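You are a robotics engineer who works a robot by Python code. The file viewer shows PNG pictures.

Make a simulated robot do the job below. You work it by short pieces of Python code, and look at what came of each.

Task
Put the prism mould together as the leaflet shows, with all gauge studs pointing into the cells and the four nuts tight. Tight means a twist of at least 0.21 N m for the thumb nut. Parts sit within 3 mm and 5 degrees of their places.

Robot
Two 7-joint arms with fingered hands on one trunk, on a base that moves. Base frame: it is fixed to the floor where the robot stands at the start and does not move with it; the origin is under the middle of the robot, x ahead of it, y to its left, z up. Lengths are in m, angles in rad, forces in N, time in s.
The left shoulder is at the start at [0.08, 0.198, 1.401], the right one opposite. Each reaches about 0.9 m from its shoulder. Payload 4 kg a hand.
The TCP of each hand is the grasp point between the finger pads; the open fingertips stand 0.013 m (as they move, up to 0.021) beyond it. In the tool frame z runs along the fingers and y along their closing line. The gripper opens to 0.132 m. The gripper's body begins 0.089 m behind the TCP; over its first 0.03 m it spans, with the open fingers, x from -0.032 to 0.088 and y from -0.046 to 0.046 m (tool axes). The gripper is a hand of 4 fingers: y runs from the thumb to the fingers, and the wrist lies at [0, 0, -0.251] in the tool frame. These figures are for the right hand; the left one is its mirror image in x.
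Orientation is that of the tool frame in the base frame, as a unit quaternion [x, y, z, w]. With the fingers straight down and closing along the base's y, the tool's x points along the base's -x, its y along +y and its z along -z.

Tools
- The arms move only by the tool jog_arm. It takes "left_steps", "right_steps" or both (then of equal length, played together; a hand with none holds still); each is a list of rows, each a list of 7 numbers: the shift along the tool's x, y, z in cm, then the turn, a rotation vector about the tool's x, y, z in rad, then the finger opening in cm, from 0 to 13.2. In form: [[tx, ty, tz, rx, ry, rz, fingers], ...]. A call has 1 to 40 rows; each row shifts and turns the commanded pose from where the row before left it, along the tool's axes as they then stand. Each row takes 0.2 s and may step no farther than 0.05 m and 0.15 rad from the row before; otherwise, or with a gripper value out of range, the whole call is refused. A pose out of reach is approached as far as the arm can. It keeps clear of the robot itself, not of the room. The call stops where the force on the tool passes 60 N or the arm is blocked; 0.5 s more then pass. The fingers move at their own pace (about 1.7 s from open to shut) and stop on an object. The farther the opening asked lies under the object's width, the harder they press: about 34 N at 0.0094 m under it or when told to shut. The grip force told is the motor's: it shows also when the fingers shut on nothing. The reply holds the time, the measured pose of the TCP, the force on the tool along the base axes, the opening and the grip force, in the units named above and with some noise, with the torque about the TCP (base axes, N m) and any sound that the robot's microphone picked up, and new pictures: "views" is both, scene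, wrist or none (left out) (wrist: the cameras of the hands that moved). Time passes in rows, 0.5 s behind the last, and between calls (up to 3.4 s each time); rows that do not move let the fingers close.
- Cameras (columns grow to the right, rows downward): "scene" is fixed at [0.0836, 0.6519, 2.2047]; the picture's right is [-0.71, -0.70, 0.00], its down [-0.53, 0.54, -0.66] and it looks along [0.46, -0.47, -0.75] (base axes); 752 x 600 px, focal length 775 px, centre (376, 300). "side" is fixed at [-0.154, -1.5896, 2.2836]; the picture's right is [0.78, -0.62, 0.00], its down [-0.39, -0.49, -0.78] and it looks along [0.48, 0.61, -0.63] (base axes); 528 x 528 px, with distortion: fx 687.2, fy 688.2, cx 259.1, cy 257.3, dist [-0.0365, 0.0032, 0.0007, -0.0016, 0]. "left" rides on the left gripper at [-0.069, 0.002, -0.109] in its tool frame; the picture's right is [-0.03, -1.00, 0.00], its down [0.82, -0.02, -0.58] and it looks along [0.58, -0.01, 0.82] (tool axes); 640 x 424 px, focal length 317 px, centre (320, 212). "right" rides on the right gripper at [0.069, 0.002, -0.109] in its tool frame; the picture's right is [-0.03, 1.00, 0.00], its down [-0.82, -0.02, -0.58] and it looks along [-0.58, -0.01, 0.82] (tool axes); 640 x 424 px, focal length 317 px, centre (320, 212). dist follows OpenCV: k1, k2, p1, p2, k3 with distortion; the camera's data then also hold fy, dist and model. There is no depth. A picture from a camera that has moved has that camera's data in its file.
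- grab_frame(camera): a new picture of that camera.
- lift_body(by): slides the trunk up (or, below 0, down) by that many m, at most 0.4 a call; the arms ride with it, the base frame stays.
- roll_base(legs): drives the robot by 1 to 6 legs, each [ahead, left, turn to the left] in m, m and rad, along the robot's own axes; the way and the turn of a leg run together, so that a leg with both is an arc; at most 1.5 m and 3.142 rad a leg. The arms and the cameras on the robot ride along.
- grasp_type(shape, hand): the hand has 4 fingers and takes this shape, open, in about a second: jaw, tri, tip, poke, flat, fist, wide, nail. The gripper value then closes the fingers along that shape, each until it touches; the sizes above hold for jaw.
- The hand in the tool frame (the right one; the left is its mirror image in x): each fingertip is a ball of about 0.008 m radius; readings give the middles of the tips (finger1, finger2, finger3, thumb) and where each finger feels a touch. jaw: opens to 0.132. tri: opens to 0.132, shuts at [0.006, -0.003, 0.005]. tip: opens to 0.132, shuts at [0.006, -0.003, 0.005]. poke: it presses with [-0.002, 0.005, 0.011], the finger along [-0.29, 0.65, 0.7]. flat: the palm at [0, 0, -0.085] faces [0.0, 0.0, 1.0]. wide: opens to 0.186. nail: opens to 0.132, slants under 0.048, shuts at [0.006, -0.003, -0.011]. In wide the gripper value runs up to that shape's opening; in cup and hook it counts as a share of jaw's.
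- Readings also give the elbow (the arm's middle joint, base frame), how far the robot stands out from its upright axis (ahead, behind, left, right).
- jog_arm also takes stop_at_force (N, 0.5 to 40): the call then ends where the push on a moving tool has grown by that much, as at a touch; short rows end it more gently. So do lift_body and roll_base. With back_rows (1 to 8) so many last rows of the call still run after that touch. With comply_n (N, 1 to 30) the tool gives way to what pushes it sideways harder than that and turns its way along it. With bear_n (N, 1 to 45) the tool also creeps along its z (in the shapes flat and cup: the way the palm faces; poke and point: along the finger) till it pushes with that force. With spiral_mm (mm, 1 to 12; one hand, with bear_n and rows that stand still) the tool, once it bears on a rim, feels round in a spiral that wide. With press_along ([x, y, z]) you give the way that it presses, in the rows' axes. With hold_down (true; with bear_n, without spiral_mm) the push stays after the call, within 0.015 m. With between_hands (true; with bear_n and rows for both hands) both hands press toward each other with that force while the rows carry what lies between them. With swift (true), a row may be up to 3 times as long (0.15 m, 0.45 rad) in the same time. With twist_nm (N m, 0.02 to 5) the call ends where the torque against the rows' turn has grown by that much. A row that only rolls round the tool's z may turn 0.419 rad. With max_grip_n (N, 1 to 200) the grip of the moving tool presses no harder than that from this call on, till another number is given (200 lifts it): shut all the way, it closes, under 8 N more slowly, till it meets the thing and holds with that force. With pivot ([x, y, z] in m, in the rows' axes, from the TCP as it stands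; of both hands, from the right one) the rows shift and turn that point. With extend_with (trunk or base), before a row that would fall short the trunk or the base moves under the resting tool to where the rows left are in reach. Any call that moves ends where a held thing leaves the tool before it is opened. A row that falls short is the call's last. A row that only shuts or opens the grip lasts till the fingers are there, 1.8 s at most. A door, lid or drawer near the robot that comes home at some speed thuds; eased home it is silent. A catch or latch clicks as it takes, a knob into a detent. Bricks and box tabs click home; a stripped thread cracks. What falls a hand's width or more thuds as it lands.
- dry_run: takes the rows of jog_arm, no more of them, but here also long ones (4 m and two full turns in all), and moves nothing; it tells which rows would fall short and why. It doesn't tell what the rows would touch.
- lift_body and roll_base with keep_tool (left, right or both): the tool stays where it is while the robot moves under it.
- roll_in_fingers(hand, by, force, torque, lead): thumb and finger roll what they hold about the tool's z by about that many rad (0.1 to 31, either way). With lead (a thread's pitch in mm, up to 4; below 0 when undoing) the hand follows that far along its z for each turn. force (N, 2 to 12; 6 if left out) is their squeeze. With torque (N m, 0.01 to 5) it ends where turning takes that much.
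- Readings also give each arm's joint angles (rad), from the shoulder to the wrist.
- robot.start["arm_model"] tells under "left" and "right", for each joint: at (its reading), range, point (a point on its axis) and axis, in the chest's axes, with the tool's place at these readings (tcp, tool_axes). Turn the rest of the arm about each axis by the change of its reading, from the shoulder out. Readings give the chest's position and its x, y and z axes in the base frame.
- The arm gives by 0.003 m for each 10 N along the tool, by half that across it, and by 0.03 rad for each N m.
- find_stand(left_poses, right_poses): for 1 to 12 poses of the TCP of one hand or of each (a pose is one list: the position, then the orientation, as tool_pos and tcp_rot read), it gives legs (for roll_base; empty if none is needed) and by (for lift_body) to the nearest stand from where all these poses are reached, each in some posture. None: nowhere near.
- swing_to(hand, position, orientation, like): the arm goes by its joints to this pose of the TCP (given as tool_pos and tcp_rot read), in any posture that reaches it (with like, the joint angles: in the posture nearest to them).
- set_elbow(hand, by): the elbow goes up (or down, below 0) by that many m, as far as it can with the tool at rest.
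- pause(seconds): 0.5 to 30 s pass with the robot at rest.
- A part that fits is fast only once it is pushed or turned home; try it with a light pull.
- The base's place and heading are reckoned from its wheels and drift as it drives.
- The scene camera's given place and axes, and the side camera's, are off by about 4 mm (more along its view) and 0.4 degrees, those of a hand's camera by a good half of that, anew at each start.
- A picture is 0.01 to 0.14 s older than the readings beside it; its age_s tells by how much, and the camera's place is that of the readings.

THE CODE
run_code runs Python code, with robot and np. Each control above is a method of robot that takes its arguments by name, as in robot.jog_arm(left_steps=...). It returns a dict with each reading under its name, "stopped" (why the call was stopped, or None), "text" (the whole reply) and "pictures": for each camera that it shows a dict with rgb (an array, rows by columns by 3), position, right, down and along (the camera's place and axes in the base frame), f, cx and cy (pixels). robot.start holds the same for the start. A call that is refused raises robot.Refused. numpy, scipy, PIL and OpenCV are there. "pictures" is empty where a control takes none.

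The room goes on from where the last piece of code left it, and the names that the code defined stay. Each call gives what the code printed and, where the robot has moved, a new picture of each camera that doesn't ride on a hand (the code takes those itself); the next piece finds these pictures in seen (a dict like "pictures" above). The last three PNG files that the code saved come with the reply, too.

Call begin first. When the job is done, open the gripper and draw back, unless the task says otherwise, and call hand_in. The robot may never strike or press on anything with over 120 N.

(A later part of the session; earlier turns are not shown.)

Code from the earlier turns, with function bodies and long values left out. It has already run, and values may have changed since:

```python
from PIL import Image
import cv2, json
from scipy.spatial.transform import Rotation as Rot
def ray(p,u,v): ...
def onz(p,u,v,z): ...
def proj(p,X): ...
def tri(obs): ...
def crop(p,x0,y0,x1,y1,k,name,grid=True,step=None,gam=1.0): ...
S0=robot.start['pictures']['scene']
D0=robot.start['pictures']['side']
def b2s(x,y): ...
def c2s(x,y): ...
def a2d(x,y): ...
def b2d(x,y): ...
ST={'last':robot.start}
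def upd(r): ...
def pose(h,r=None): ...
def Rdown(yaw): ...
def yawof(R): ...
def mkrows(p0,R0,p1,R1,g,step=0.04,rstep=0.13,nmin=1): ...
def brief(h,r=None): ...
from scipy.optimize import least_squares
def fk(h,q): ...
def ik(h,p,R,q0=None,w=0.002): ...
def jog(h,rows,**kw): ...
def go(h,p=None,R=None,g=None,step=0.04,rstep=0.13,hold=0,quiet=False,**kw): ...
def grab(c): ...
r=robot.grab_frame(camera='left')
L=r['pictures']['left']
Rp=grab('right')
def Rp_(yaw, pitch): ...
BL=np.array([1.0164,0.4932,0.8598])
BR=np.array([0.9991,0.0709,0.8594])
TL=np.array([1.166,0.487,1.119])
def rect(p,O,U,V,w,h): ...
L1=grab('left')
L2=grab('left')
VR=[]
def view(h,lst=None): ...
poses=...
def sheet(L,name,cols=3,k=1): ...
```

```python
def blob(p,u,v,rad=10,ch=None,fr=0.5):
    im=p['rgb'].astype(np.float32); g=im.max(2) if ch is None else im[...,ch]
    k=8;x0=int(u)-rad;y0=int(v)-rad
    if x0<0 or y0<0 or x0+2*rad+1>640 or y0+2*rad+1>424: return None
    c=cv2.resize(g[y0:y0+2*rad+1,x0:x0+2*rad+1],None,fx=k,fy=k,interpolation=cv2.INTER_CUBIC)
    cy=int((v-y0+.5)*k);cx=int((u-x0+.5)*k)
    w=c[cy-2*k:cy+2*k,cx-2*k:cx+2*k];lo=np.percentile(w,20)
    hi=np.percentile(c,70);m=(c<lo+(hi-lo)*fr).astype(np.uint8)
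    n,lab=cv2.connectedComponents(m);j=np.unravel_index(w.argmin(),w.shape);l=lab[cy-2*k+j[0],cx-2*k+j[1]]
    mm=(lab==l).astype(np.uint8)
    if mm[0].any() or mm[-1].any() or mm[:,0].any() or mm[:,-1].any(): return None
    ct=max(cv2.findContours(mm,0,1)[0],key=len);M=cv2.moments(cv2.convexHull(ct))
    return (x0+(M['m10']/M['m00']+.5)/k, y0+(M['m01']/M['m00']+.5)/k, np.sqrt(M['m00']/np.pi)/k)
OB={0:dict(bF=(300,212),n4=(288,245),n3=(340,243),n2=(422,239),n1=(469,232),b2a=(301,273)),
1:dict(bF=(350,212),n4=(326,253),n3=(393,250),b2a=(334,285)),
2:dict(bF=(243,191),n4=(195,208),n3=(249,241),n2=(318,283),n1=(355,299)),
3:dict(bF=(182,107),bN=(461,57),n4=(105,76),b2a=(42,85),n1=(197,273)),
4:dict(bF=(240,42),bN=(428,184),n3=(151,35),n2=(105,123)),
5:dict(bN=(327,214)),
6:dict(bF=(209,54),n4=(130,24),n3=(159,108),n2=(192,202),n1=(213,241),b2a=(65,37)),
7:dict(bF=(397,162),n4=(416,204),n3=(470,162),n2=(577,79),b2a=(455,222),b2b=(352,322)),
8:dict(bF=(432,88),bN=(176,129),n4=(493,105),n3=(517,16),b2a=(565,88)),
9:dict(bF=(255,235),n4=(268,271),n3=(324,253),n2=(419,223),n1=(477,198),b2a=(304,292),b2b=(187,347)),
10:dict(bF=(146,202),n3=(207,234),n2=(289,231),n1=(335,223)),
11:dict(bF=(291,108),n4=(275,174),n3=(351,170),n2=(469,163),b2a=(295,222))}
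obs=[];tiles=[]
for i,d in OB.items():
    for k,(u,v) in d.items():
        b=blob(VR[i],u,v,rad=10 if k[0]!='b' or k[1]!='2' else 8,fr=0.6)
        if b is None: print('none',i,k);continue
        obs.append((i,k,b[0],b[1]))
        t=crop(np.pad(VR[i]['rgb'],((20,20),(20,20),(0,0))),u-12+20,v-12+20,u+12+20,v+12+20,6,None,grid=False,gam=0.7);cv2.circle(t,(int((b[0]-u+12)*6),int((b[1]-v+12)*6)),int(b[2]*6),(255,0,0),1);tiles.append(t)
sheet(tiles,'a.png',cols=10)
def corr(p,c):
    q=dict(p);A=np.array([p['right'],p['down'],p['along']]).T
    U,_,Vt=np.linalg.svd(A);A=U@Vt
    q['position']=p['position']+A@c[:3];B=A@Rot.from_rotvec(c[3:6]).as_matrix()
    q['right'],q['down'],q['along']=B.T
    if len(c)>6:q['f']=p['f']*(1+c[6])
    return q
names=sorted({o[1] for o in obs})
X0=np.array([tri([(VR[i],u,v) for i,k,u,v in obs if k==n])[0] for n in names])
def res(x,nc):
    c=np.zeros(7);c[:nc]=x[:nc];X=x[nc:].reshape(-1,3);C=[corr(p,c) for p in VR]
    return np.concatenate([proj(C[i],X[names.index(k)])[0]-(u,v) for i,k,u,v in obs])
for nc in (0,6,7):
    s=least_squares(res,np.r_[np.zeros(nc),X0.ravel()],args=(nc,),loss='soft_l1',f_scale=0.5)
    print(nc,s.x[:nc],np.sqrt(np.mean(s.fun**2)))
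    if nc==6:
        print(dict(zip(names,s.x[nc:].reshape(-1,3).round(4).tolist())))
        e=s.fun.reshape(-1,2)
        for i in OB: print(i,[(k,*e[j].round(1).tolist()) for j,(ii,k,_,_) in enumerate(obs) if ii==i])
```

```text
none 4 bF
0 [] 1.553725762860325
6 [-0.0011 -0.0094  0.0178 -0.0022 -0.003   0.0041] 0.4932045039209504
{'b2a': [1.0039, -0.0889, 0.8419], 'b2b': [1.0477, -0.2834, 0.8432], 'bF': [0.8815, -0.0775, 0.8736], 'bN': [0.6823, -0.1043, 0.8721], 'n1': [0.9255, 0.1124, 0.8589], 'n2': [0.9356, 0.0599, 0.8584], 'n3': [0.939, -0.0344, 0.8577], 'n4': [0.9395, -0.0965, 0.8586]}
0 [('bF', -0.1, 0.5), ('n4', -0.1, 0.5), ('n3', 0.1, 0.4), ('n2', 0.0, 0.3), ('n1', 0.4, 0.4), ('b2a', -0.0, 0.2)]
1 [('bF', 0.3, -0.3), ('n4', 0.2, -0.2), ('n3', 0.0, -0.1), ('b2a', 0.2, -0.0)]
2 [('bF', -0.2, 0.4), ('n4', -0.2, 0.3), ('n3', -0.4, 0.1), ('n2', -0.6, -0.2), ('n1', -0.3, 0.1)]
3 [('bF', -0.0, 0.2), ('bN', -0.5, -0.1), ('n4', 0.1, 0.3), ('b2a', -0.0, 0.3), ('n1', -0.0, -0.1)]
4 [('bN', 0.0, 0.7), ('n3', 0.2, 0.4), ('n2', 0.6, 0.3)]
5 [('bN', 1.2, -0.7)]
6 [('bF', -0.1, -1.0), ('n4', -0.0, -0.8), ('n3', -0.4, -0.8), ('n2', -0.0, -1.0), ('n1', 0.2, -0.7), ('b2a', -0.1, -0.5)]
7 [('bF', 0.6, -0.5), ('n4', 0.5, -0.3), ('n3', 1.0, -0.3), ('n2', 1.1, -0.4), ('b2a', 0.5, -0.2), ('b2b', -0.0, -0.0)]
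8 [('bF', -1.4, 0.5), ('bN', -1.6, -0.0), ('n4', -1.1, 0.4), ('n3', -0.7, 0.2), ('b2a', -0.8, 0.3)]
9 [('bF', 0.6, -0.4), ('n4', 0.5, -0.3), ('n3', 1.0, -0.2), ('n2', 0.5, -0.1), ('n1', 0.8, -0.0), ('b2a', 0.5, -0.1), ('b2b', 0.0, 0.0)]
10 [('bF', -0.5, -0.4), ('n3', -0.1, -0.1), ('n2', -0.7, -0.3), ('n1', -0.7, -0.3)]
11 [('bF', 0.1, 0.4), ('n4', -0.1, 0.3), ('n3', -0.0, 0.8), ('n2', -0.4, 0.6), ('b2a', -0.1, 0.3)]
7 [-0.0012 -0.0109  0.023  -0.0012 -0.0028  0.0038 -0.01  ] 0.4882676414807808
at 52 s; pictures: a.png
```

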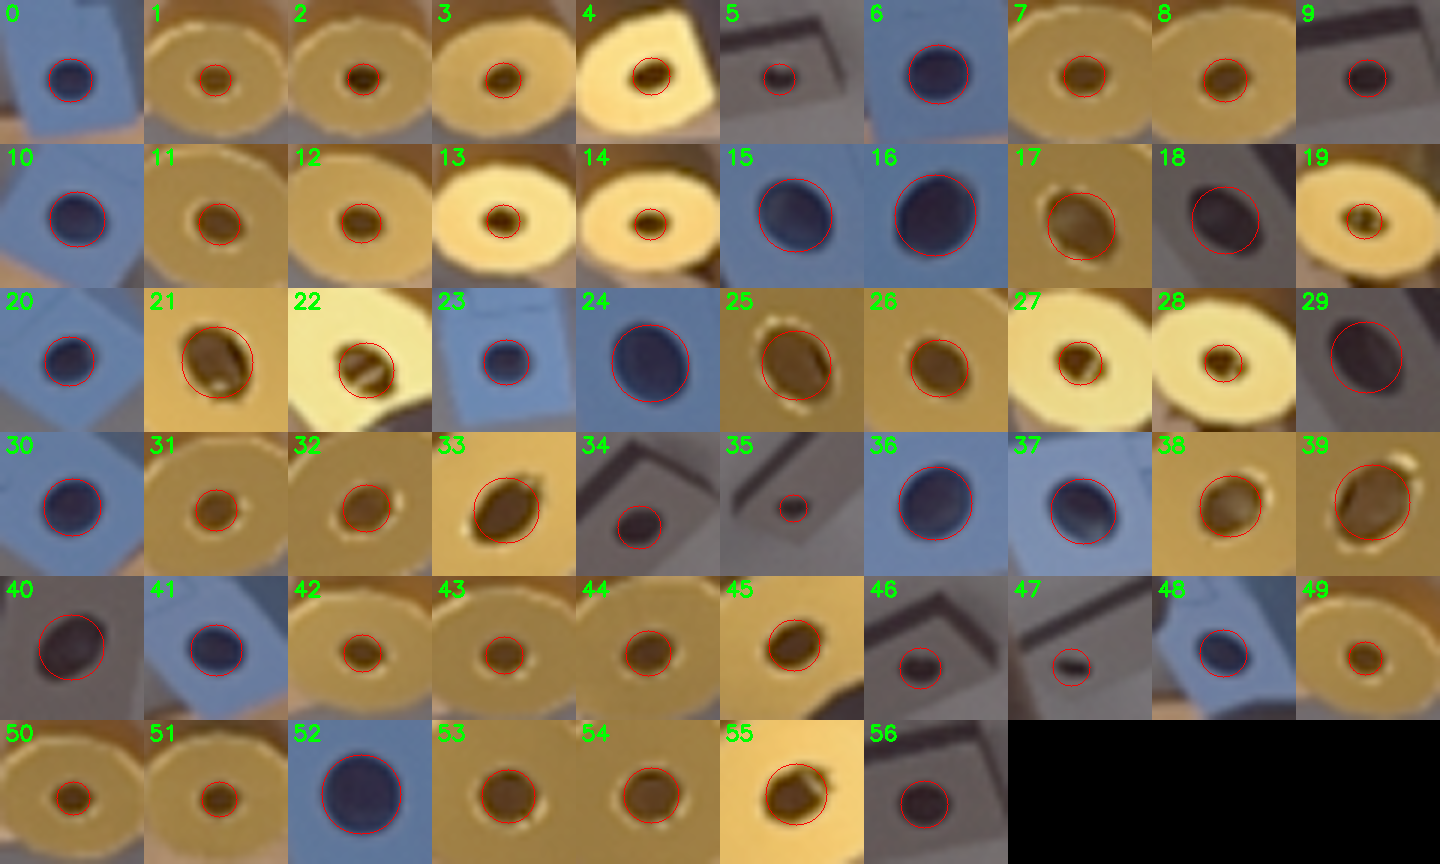

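```python
def Rt(yaw,ax,ay): return Rot.from_euler('x',ax,degrees=True)*Rot.from_euler('y',-ay,degrees=True)*Rdown(yaw)
n0=len(VR)
for p,R in [([0.88,-0.04,1.03],Rt(0,0,-20)),([0.84,-0.04,1.02],Rt(0,0,25)),([0.84,-0.04,1.02],Rt(0,22,0)),([0.84,-0.04,1.02],Rt(0,-22,0)),([0.86,-0.04,1.04],Rt(80,-25,0)),([0.86,-0.06,1.03],Rt(80,20,10))]:
    go('right',p,R,hold=5);view('right',VR)
go('right',[0.80,-0.08,1.04],Rdown(0),hold=3)
def bundle(V,obs,prior=True):
    names=sorted({o[1] for o in obs})
    X0=np.array([tri([(V[i],u,v) for i,k,u,v in obs if k==n])[0] for n in names])
    nv=len(V)
    def res(x):
        c=x[:6];X=x[6:6+3*len(names)].reshape(-1,3);D=x[6+3*len(names):].reshape(-1,6);C=[corr(corr(p,c),D[i]) for i,p in enumerate(V)]
        return np.concatenate([(proj(C[i],X[names.index(k)])[0]-(u,v))/0.2 for i,k,u,v in obs]+[c/np.r_[[0.003]*3,[0.004]*3],(D/np.r_[[0.0004]*3,[0.0012]*3]).ravel()])
    s=least_squares(res,np.r_[np.zeros(6),X0.ravel(),np.zeros(6*nv)],loss='soft_l1',f_scale=2,x_scale=0.001)
    cov=np.linalg.inv(s.jac.T@s.jac)
    print('c',s.x[:6],'sd',np.sqrt(np.diag(cov))[:6],'rms px',0.2*np.sqrt(np.mean(s.fun[:2*len(obs)]**2)))
    return s.x[:6],dict(zip(names,s.x[6:6+3*len(names)].reshape(-1,3))),s.x[6+3*len(names):].reshape(-1,6)
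cR,FX,D=bundle(VR[:n0],obs)
for i in range(n0,len(VR)):
    C=corr(VR[i],cR)
    for k,X in FX.items():
        u,v=proj(C,X)[0]
        if not(12<u<628 and 12<v<412):continue
        b=blob(VR[i],u,v,rad=11 if k[:2]!='b2' else 8,fr=0.6)
        if b and np.hypot(b[0]-u,b[1]-v)<4 and 2<b[2]<9: obs.append((i,k,b[0],b[1]));print(i,k,round(b[0]-u,1),round(b[1]-v,1),round(b[2],1))
cR,FX,D=bundle(VR,obs);print(FX);print(D)
```

```text
right t 54.1 p [ 0.8815 -0.0383  1.0331] yaw -0.00 zax [-0.3408  0.     -0.9402] F [0.1, -0.3, 0.6] T [-0.01, 0.04, 0.02] gap 0.1319 gf 0.1 stop None
right t 57.1 p [ 0.8389 -0.038   1.0202] yaw -0.18 zax [ 0.4198  0.0035 -0.9076] F [-0.1, -0.4, -0.4] T [0.01, 0.01, -0.03] gap 0.1319 gf 0.1 stop None
right t 59.2 p [ 0.84   -0.0389  1.0184] yaw -0.02 zax [ 0.002   0.3712 -0.9286] F [-0.3, 0.1, 0.5] T [-0.03, 0.0, -0.01] gap 0.1319 gf 0.2 stop None
right t 61.5 p [ 0.8394 -0.0396  1.0198] yaw 0.38 zax [-0.0044 -0.3748 -0.9271] F [0.1, 0.5, 1.2] T [-0.01, -0.01, -0.04] gap 0.1319 gf 0.0 stop None
right t 64.8 p [ 0.859  -0.0403  1.0404] yaw 78.55 zax [ 0.0002 -0.4241 -0.9056] F [-0.5, 0.3, -0.4] T [0.03, 0.02, 0.02] gap 0.1319 gf 0.0 stop None
right t 67.3 p [ 0.8607 -0.0609  1.029 ] yaw 79.41 zax [ 0.1714  0.3368 -0.9258] F [0.6, 1.0, -0.2] T [0.02, 0.06, 0.0] gap 0.1319 gf 0.0 stop None
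right t 70.2 p [ 0.8012 -0.0791  1.0412] yaw 0.11 zax [ 0.002 -0.002 -1.   ] F [0.5, 1.3, 0.1] T [-0.02, 0.0, 0.03] gap 0.1319 gf 0.0 stop None
c [-0.0015  0.0023  0.0017 -0.0008 -0.0011  0.0033] sd [0.0003 0.0019 0.0026 0.0011 0.0016 0.0021] rms px 0.0652772084436389
12 b2a 0.0 -0.3 4.2
12 bF 0.2 0.2 5.5
12 n2 -0.3 0.2 4.7
12 n3 -0.1 -0.2 4.1
12 n4 0.1 -0.2 4.4
13 b2a 0.2 -0.7 3.3
13 bF -0.1 -1.6 5.9
13 n1 1.1 -1.2 4.5
13 n2 0.6 -1.0 4.1
13 n3 0.3 -1.1 3.9
13 n4 0.1 -1.1 3.7
14 b2a -2.4 -0.4 3.9
14 bF -3.4 -0.4 6.0
14 n1 -2.6 -0.3 3.7
14 n2 -2.7 -0.3 3.9
14 n3 -2.8 -0.4 4.0
14 n4 -2.8 -0.5 4.2
15 b2a 1.5 -0.1 3.3
15 b2b 1.2 -0.2 2.3
15 bF 2.0 0.2 5.2
15 n3 1.9 -0.0 3.8
15 n4 1.7 -0.1 3.6
16 b2a 1.0 1.0 4.5
16 bF 0.8 1.4 5.4
16 bN 1.0 1.5 6.5
16 n1 0.6 1.0 4.1
16 n2 0.6 1.0 4.2
16 n3 0.9 1.0 4.0
16 n4 1.0 1.2 4.5
17 n1 0.7 -1.7 3.1
17 n2 0.5 -1.9 3.6
17 n3 0.4 -2.8 5.5
c [-0.0014  0.0002  0.0049 -0.0011 -0.0018  0.0033] sd [0.0003 0.0004 0.0006 0.0009 0.0011 0.0015] rms px 0.06315791210051946
{'b2a': array([ 1.0042, -0.0888,  0.8573]), 'b2b': array([ 1.0492, -0.2835,  0.8574]), 'bF': array([ 0.8816, -0.0775,  0.8894]), 'bN': array([ 0.6829, -0.1045,  0.8892]), 'n1': array([0.9256, 0.1127, 0.8743]), 'n2': array([0.9354, 0.0602, 0.8744]), 'n3': array([ 0.9384, -0.0344,  0.8741]), 'n4': array([ 0.9398, -0.0964,  0.8741])}
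[[-0.0001  0.0002 -0.0003 -0.0004 -0.     -0.0002]
 [ 0.0001 -0.0001 -0.      0.0002  0.0001  0.    ]
 [-0.0002  0.0002  0.0003  0.0001 -0.0008  0.    ]
 [-0.0001 -0.0002  0.0003  0.     -0.0002 -0.    ]
 [ 0.0001  0.0003  0.0003 -0.0011  0.0001  0.0012]
 [ 0.0007 -0.0002 -0.      0.0007  0.0018 -0.    ]
 [-0.0001 -0.0006  0.      0.0009  0.0005 -0.0002]
 [ 0.0002 -0.0002 -0.0003  0.001   0.0005  0.0006]
 [-0.0006  0.0003 -0.0002 -0.0004 -0.0009 -0.0009]
 [ 0.0003 -0.0002 -0.      0.0004  0.0008  0.0003]
 [-0.0003 -0.0002  0.0001  0.0006 -0.001   0.0002]
 [ 0.0001  0.0001  0.0002 -0.0002 -0.0001  0.0006]
 [-0.      0.0005 -0.0001 -0.0013  0.     -0.0005]
 [-0.0001 -0.0003 -0.0001  0.0009 -0.0006 -0.0005]
 [ 0.0007  0.0002 -0.0004 -0.0006  0.0014  0.0002]
 [-0.0002 -0.0001 -0.0001 -0.0001 -0.0005 -0.0001]
 [-0.0001  0.0001  0.0003 -0.     -0.0004 -0.0004]
 [-0.0001  0.0003  0.0001 -0.0009 -0.0004  0.0001]]
at 70 s; pictures: scene, side
```

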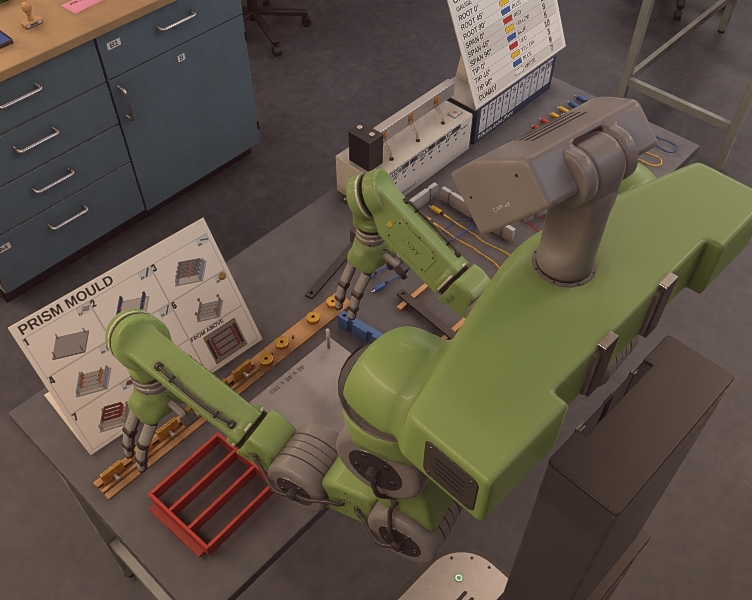

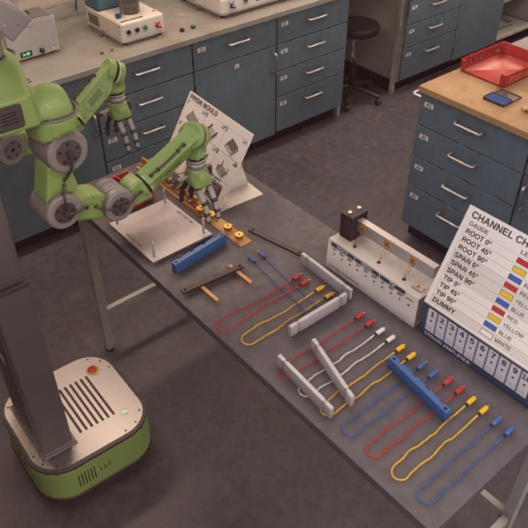

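```python
VC=[corr(corr(p,cR),D[i]) for i,p in enumerate(VR)]
def ortho(p,cx,cy,z,hx,hy,s=8,grid=10,gam=0.8,ang=0,lab=True):
    # top-down map, x up, y left; s px per mm
    H=int(2*hx*1000*s);W=int(2*hy*1000*s);ca,sa=np.cos(np.radians(ang)),np.sin(np.radians(ang))
    a=hx-(np.arange(H)+.5)/s/1000;b=hy-(np.arange(W)+.5)/s/1000
    A,B=np.meshgrid(a,b,indexing='ij')
    X=np.stack([cx+A*ca-B*sa,cy+A*sa+B*ca,np.full_like(A,z)],-1)
    m=(proj(p,X.reshape(-1,3))-0.5).reshape(H,W,2).astype(np.float32)
    im=cv2.remap(p['rgb'],m[...,0],m[...,1],cv2.INTER_CUBIC)
    im=(255*(im/255.)**gam).astype(np.uint8)
    if grid:
        ox,oy=(cx*1000,cy*1000) if lab else (0,0)
        xs=np.arange(np.ceil((ox-hx*1000)/grid)*grid,ox+hx*1000,grid);ys=np.arange(np.ceil((oy-hy*1000)/grid)*grid,oy+hy*1000,grid)
        for x in xs:
            r=int((ox+hx*1000-x)*s);cv2.putText(im,'%d'%x,(1,r+4),0,0.38,(0,255,0),1)
            for y in ys: cv2.circle(im,(int((oy+hy*1000-y)*s),r),1,(0,255,0),-1)
        for y in ys: cv2.putText(im,'%d'%y,(int((oy+hy*1000-y)*s)-10,H-3),0,0.38,(0,255,0),1)
    return im
def patches(V,X,half=16,k=8,cols=8,name='a.png',gam=0.8,marks=None):
    T=[]
    for i,p in enumerate(V):
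        if (np.array(X)-p['position'])@p['along']<0.02: continue
        u,v=proj(p,X)[0]
        if not(5<u<635 and 5<v<419):continue
        x0=int(u)-half;y0=int(v)-half
        t=crop(np.pad(p['rgb'],((99,99),(99,99),(0,0))),x0+99,y0+99,x0+99+2*half,y0+99+2*half,k,None,grid=False,gam=gam)
        for M in (marks if marks is not None else [X]):
            a,b=proj(p,M)[0];cv2.circle(t,(int((a-x0)*k),int((b-y0)*k)),1,(255,0,0),-1)
        cv2.putText(t,'v%d %d,%d'%(i,x0,y0),(40,14),0,0.45,(0,255,255),1);T.append(t)
    if name: sheet(T,name,cols)
    return T
FR,e=tri([(VC[0],375.5,211),(VC[1],466,210),(VC[3],225,212),(VC[7],472,88),(VC[11],417,79)]);print(FR,e)
NR,e=tri([(VC[2],563,46),(VC[3],485,198),(VC[4],376,273),(VC[5],230,260)]);print(NR,e)
def circ(c,r,n=16): return [np.array(c)+[r*np.cos(a),r*np.sin(a),0] for a in np.linspace(0,2*np.pi,n,endpoint=False)]
patches(VC,FR,marks=[FR]+circ(FR,0.004),name='a.png',cols=6)
patches(VC,NR,marks=[NR]+circ(NR,0.004),name='b.png',cols=6)
Image.fromarray(np.hstack([ortho(VC[i],0.782,-0.091,0.8893,0.125,0.03,s=6,ang=7.74,lab=False) for i in (3,8,4,16)])).save('c.png')
```

```text
[ 0.857  -0.0056  0.9235] [0.000644801644843116, 0.00035408357919955756, 0.0003549197011052604, 0.00022487292721819343, 0.0008066721086091657]
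[ 0.6555 -0.0095  0.9217] [0.0005385175344369316, 0.0006633575049223187, 0.00020993319485787155, 0.000355726910282316]
at 70 s; pictures: a.png, b.png, c.png
```

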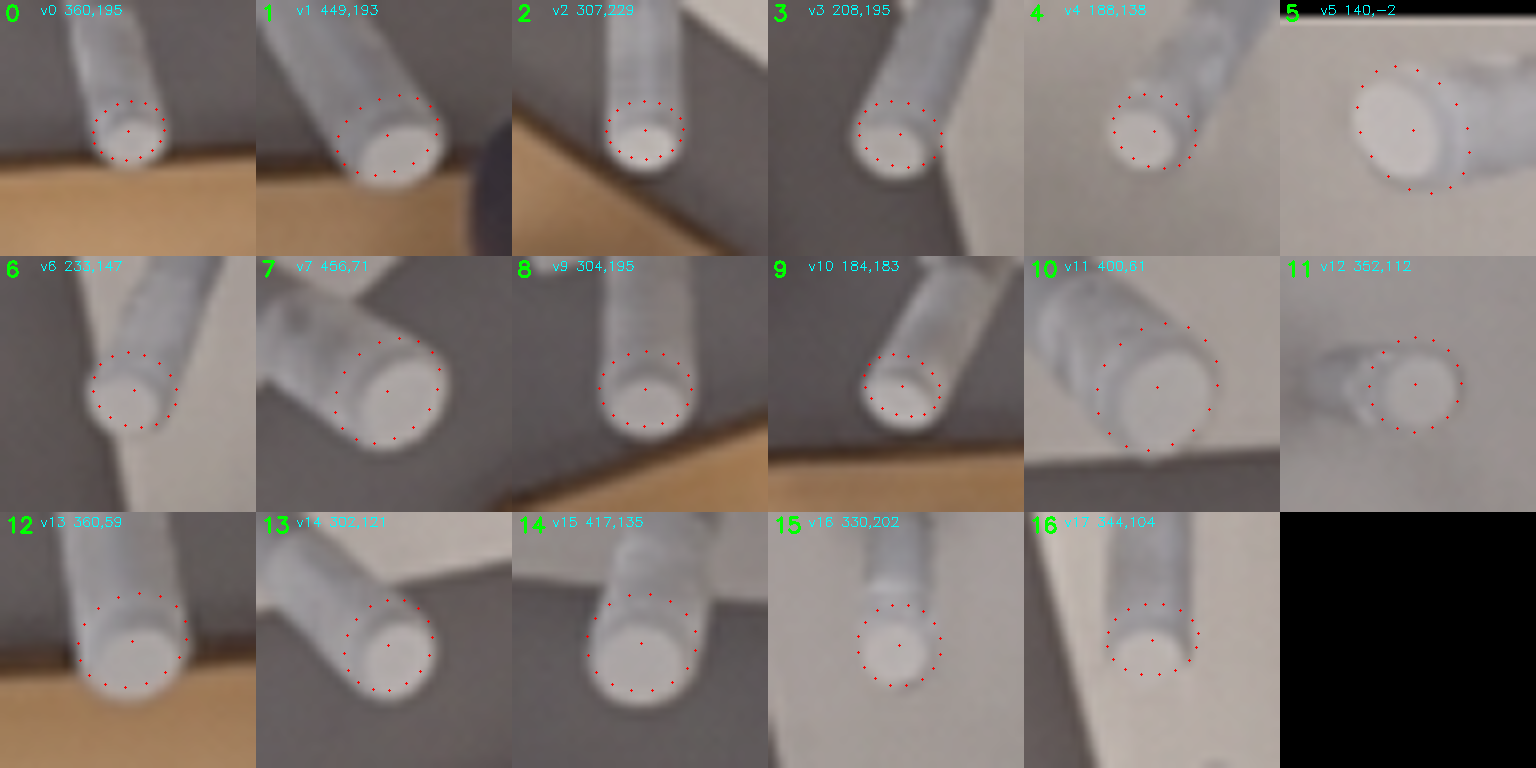

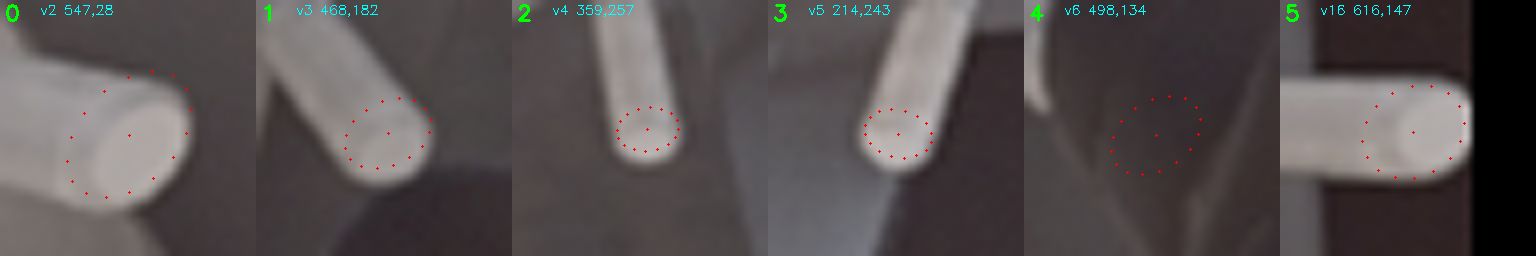

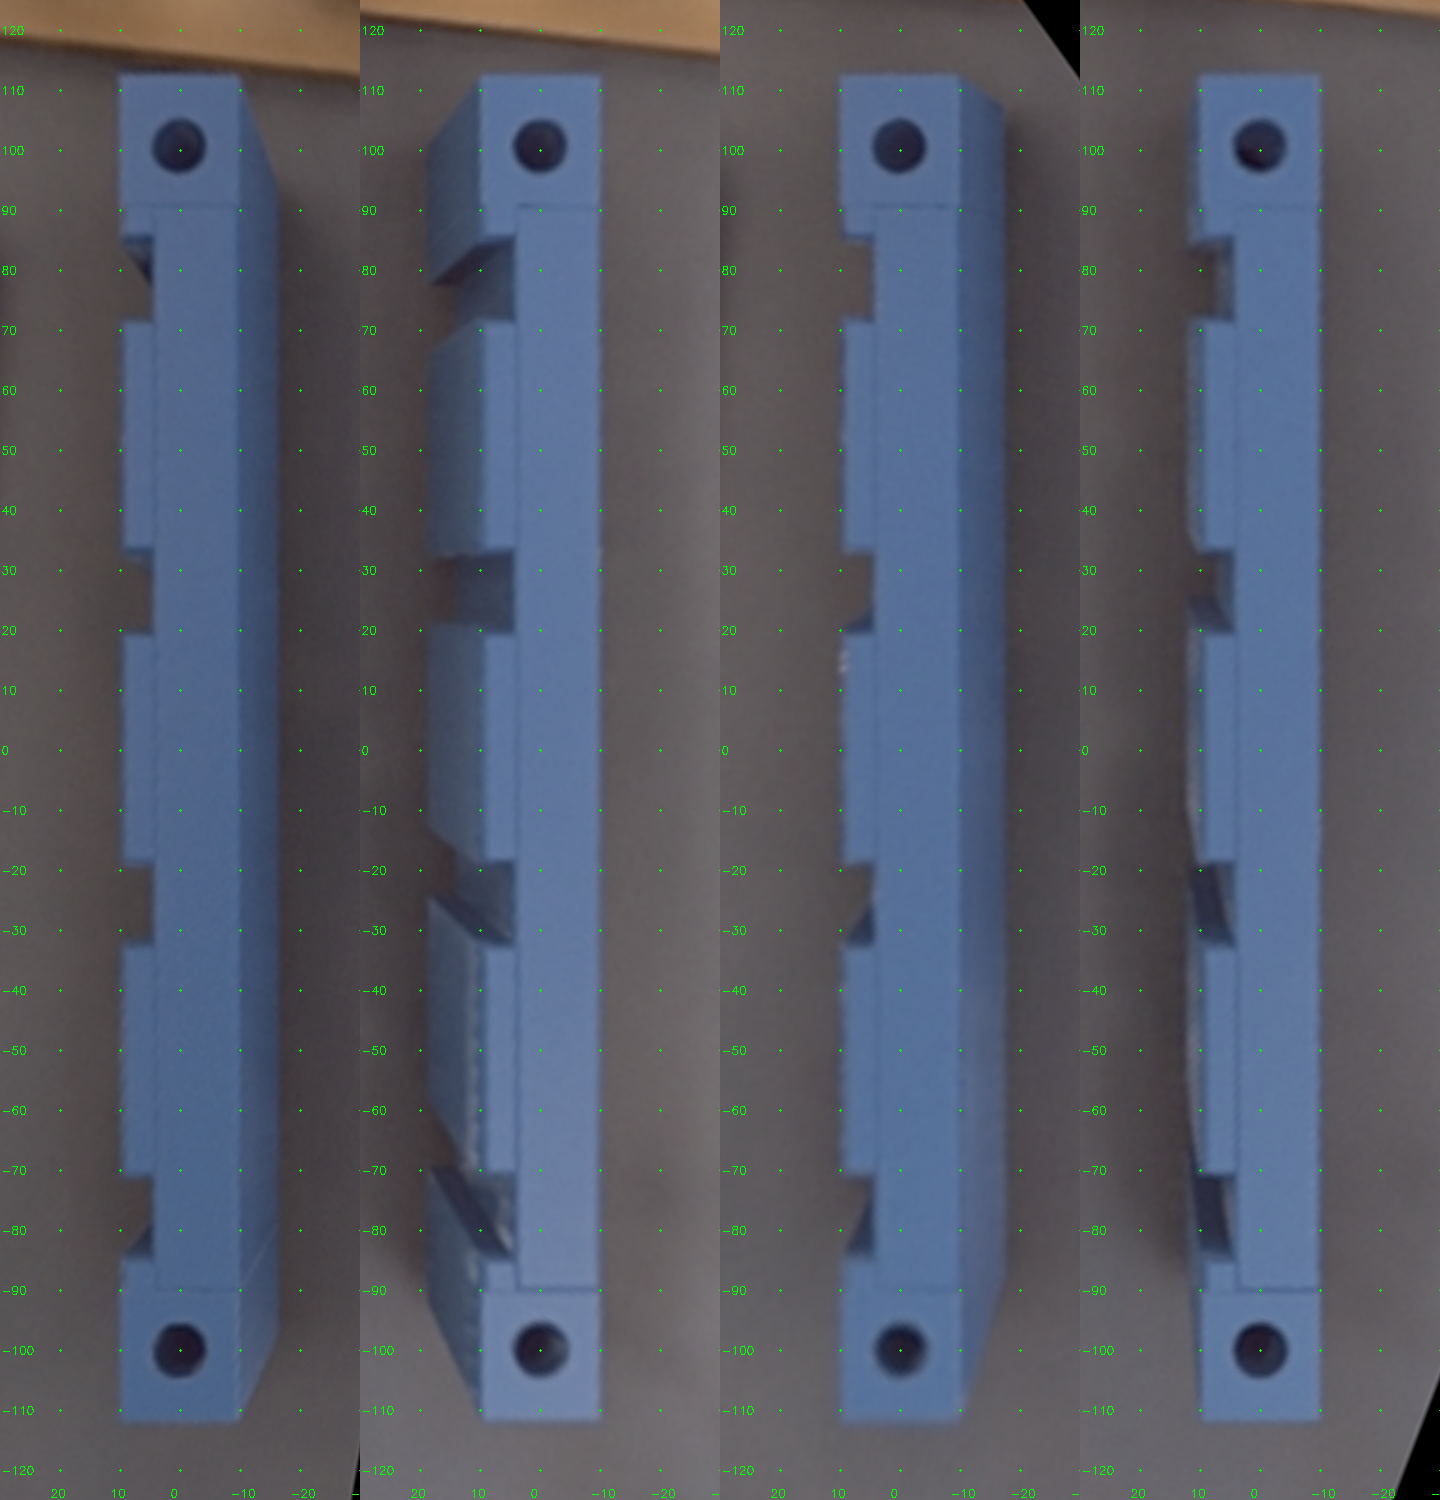

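```python
o={0:(376.4,212.6),1:(466.9,212.1),2:(323.6,247.25),3:(223.4,213.5),4:(203,155),5:(154.5,14.4),6:(248.5,165.25),7:(474.4,88.6),9:(320.9,213.4),11:(418,78.4),12:(369.75,128.6),13:(377.4,77.6),15:(433.1,153.1)}
FR,e=tri([(VC[i],*o[i]) for i in o]);print(FR,np.round(e,4))
o={2:(564.4,46.4),3:(484.9,201),16:(635.1,163.5),4:(375.7,275.3),5:(230.2,261.2)}
NR,e=tri([(VC[i],*o[i]) for i in o]);print(NR,np.round(e,4),np.linalg.norm(FR-NR),np.degrees(np.arctan2(*(FR-NR)[[1,0]])))
from scipy.ndimage import map_coordinates
def T6(x):
    T=np.eye(4);T[:3,:3]=Rot.from_rotvec(x[3:6]).as_matrix();T[:3,3]=x[:3];return T
def TT(p,R):
    T=np.eye(4);T[:3,:3]=R.as_matrix();T[:3,3]=p;return T
def Tz(x,y,z,yaw): return TT([x,y,z],Rot.from_euler('z',yaw,degrees=True))
def ap(T,P): P=np.array(P,float); return P@T[:3,:3].T+T[:3,3]
def tyaw(T): return np.degrees(np.arctan2(T[1,0],T[0,0]))
def segpts(segs,ds=0.003):
    P=[];Dd=[]
    for a,b in segs:
        a=np.array(a,float);b=np.array(b,float);L=np.linalg.norm(b-a);n=max(1,int(round(L/ds)))
        for t in (np.arange(n)+.5)/n: P.append(a+t*(b-a));Dd.append((b-a)/L)
    return np.array(P),np.array(Dd)
def loop(pts): return [(pts[i],pts[(i+1)%len(pts)]) for i in range(len(pts))]
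def edge_meas(p,P,Dd,rng,thr=4,mask=None):
    im=p.get('_f')
    if im is None: im=p['_f']=cv2.GaussianBlur(p['rgb'].astype(np.float32),(0,0),0.6)
    uv=proj(p,P);t=proj(p,P+Dd*1e-4)-uv;t/=np.linalg.norm(t,axis=1)[:,None];n=np.stack([-t[:,1],t[:,0]],1)
    s=np.arange(-rng-1,rng+1.01,0.25);prof=0
    for off in(-1,0,1):
        Q=uv[:,None]+s[None,:,None]*n[:,None]+off*t[:,None]-0.5
        prof=prof+np.stack([map_coordinates(im[...,c],[Q[...,1],Q[...,0]],order=1,mode='nearest') for c in range(3)],-1)/3
    g=np.linalg.norm(prof[:,4:]-prof[:,:-4],axis=-1);ss=s[2:-2]
    gw=g*np.exp(-0.5*(ss/(rng*1.0))**2)
    j=gw.argmax(1);N=np.arange(len(P))
    for _ in range(3):
        jj=np.clip(j,1,len(ss)-2);j=jj+np.argmax(np.stack([g[N,jj-1],g[N,jj],g[N,jj+1]]),0)-1
    ok=(j>0)&(j<len(ss)-1)&(g[N,j]>thr)&(uv[:,0]>4)&(uv[:,0]<im.shape[1]-4)&(uv[:,1]>4)&(uv[:,1]<im.shape[0]-4)&((P-p['position'])@p['along']>0.02)
    w=np.clip(g-0.7*g[N,j][:,None],0,None)*(np.abs(ss[None]-ss[j][:,None])<1.6);d=(w*ss).sum(1)/(w.sum(1)+1e-9)
    m=p.get('mask') if mask is None else mask
    if m is not None: ok&=~m[np.clip(uv[:,1].astype(int),0,423),np.clip(uv[:,0].astype(int),0,639)]
    return uv+d[:,None]*n,n,ok
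def fit_edges(V,segs,T0,sig=(5e-3,5e-3,1e-3,1e-4,1e-4,0.03),rngs=(8,5,3,2),thr=4,ds=0.003,verbose=True,spx=1.0):
    # segs: list, or function of the camera position in the model frame; increments in the model frame
    x=np.zeros(6);sig=np.array(sig)
    for rng in rngs:
        T=T0@T6(x);M=[]
        for p in V:
            sg=segs(ap(np.linalg.inv(T),p['position'])) if callable(segs) else segs
            P,Dd=segpts(sg,ds);q,n,ok=edge_meas(p,ap(T,P),Dd@T[:3,:3].T,rng,thr)
            if ok.any():M.append((p,P[ok],q[ok],n[ok]))
        def f(x):
            T=T0@T6(x);return np.concatenate([((proj(p,ap(T,P))-q)*n).sum(1) for p,P,q,n in M])
        for it in range(8):
            e=f(x);J=np.stack([(f(x+np.eye(6)[i]*1e-5)-e)/1e-5 for i in range(6)],1)
            sc=max(0.4,rng/4)*(3 if it<2 else 1);w=1/(1+(e/sc)**2)/spx**2
            H=J.T@(J*w[:,None])+np.diag(1/sig**2);x=x-np.linalg.solve(H,J.T@(w*e)+x/sig**2)
    e=f(x);T=T0@T6(x)
    if verbose: print('  fit: n',len(e),'inl',int((abs(e)<0.7).sum()),'med %.2f'%np.median(abs(e)),'dx mm',(x[:3]*1000).round(2),'deg',np.degrees(x[3:]).round(2),'sd',(np.sqrt(np.diag(np.linalg.inv(H)))*[1e3,1e3,1e3,57.3,57.3,57.3]).round(2))
    return T
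def overlay(p,items,k=2,name=None,box=None,gam=0.8):
    x0,y0,x1,y1=box or (0,0,p['rgb'].shape[1],p['rgb'].shape[0]);x0=max(0,int(x0));y0=max(0,int(y0))
    im=crop(p,x0,y0,x1,y1,k,None,grid=False,gam=gam)
    for (T,segs),col in zip(items,[(0,255,0),(255,0,0),(0,255,255),(255,0,255),(255,255,0)]*5):
        sg=segs(ap(np.linalg.inv(T),p['position'])) if callable(segs) else segs
        P,_=segpts(sg,0.002);P=ap(T,P);P=P[(P-p['position'])@p['along']>0.02]
        if len(P)==0: continue
        for u,v in proj(p,P):
            a,b=int((u-x0)*k),int((v-y0)*k)
            if 0<=a<im.shape[1]-1 and 0<=b<im.shape[0]-1: im[b:b+2,a:a+2]=col
    if name:Image.fromarray(im).save(name)
    return im
for k,o in {'pFR':{0:(348,194),1:(410,189),3:(216,155),4:(217,95),6:(237,113),7:(436,104),9:(307,197),11:(364,88)},'pNR':{3:(482,139),4:(393,233),5:(264,233),6:(508,98)},'pFL':{3:(262,336),6:(277,312),10:(472,172),2:(458,319)},'FL':{10:(479,187),3:(271,370),6:(285,342)}}.items():
    print(k,tri([(VC[i],*o[i]) for i in o])[0])
```

```text
[ 0.8573 -0.0053  0.9254] [0.0003 0.0001 0.0001 0.0002 0.0003 0.0004 0.0004 0.0001 0.0002 0.0003 0.0001 0.0001 0.0001]
[ 0.6568 -0.01    0.9252] [0.0003 0.0002 0.0001 0.0005 0.0005] 0.20063986835862574 1.3446555167985574
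pFR [ 0.8764 -0.0259  0.8633]
pNR [ 0.6365 -0.031   0.8586]
pFL [0.8713 0.2553 0.8599]
FL [0.8511 0.2315 0.9227]
at 70 s; pictures: none, as the robot has not moved
```

```python
go('right',[0.76,-0.24,1.05],Rdown(0),hold=2)
VL=[]
for p,R in [([0.82,0.14,1.05],Rt(180,0,0)),([0.88,0.06,1.02],Rt(180,0,0)),([0.86,0.08,1.02],Rt(180,0,22)),([0.86,0.10,1.03],Rt(180,0,-20)),([0.84,0.12,1.02],Rt(135,0,0)),([0.86,0.14,1.02],Rt(90,0,0)),([0.84,0.14,1.02],Rt(90,-22,0)),([0.77,0.26,1.03],Rt(90,0,0)),([0.86,0.08,1.02],Rt(180,20,0)),([0.86,0.08,1.03],Rt(230,0,0)),([0.86,0.07,1.05],Rt(265,0,0)),([0.72,0.18,1.04],Rt(180,0,0))]:
    go('left',p,R,hold=5);view('left',VL)
sheet(VL,'a.png')
```

```text
right t 71.9 p [ 0.7592 -0.2427  1.0501] yaw 0.11 zax [ 0.002 -0.002 -1.   ] F [-0.4, -0.8, -0.2] T [0.04, 0.0, 0.02] gap 0.1319 gf 0.0 stop None
left t 75.0 p [0.8218 0.1391 1.0498] yaw 179.89 zax [-0.004  0.    -1.   ] F [-0.9, -0.2, 0.2] T [0.0, 0.0, 0.0] gap 0.1317 gf 0.1 stop None
left t 76.7 p [0.8816 0.0623 1.0211] yaw -179.66 zax [ 0.002 -0.004 -1.   ] F [-0.3, 0.3, 0.5] T [0.0, 0.01, 0.0] gap 0.1317 gf 0.0 stop None
left t 78.4 p [0.8579 0.08   1.0198] yaw 179.90 zax [ 0.3694 -0.0023 -0.9293] F [0.8, 0.6, 0.8] T [0.03, 0.01, 0.03] gap 0.1317 gf 0.1 stop None
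left t 81.1 p [0.8604 0.0994 1.0302] yaw -179.98 zax [-0.3389  0.002  -0.9408] F [0.0, -0.2, 0.6] T [0.03, 0.03, 0.02] gap 0.1317 gf 0.1 stop None
left t 84.2 p [0.8396 0.1207 1.0189] yaw 135.23 zax [ 0.0012  0.0082 -1.    ] F [-0.5, 0.7, -0.6] T [-0.02, -0.03, 0.01] gap 0.1317 gf 0.1 stop None
left t 86.7 p [0.8619 0.1393 1.02  ] yaw 89.84 zax [ 0.0014 -0.0099 -0.9999] F [-0.4, -0.2, -0.7] T [-0.02, 0.0, 0.01] gap 0.1317 gf 0.0 stop None
left t 88.4 p [0.8402 0.1412 1.0193] yaw 90.03 zax [-0.0028 -0.3723 -0.9281] F [-0.7, 0.3, -0.9] T [0.03, 0.0, 0.02] gap 0.1317 gf 0.1 stop None
left t 90.3 p [0.767  0.2587 1.0312] yaw 90.24 zax [ 0. -0. -1.] F [0.5, -0.7, 0.5] T [0.0, -0.01, 0.0] gap 0.1317 gf 0.0 stop None
left t 94.0 p [0.8608 0.0795 1.0197] yaw 179.89 zax [ 0.0003  0.3426 -0.9395] F [0.5, 0.0, 0.2] T [0.0, -0.05, 0.02] gap 0.1317 gf 0.0 stop None
left t 96.7 p [0.8609 0.0814 1.03  ] yaw -129.95 zax [-0.0027  0.001  -1.    ] F [0.2, 0.6, 0.1] T [0.01, 0.01, 0.03] gap 0.1317 gf 0.1 stop None
left t 99.2 p [0.859  0.069  1.0503] yaw -95.27 zax [ 0.0054 -0.0059 -1.    ] F [0.0, -0.1, 0.1] T [-0.02, 0.01, 0.0] gap 0.1317 gf 0.0 stop None
left t 103.5 p [0.7195 0.1809 1.0408] yaw -179.77 zax [ 0.006  0.006 -1.   ] F [0.5, 0.5, 0.2] T [0.01, -0.01, -0.06] gap 0.1317 gf 0.1 stop None
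at 103 s; pictures: scene, side, a.png
```

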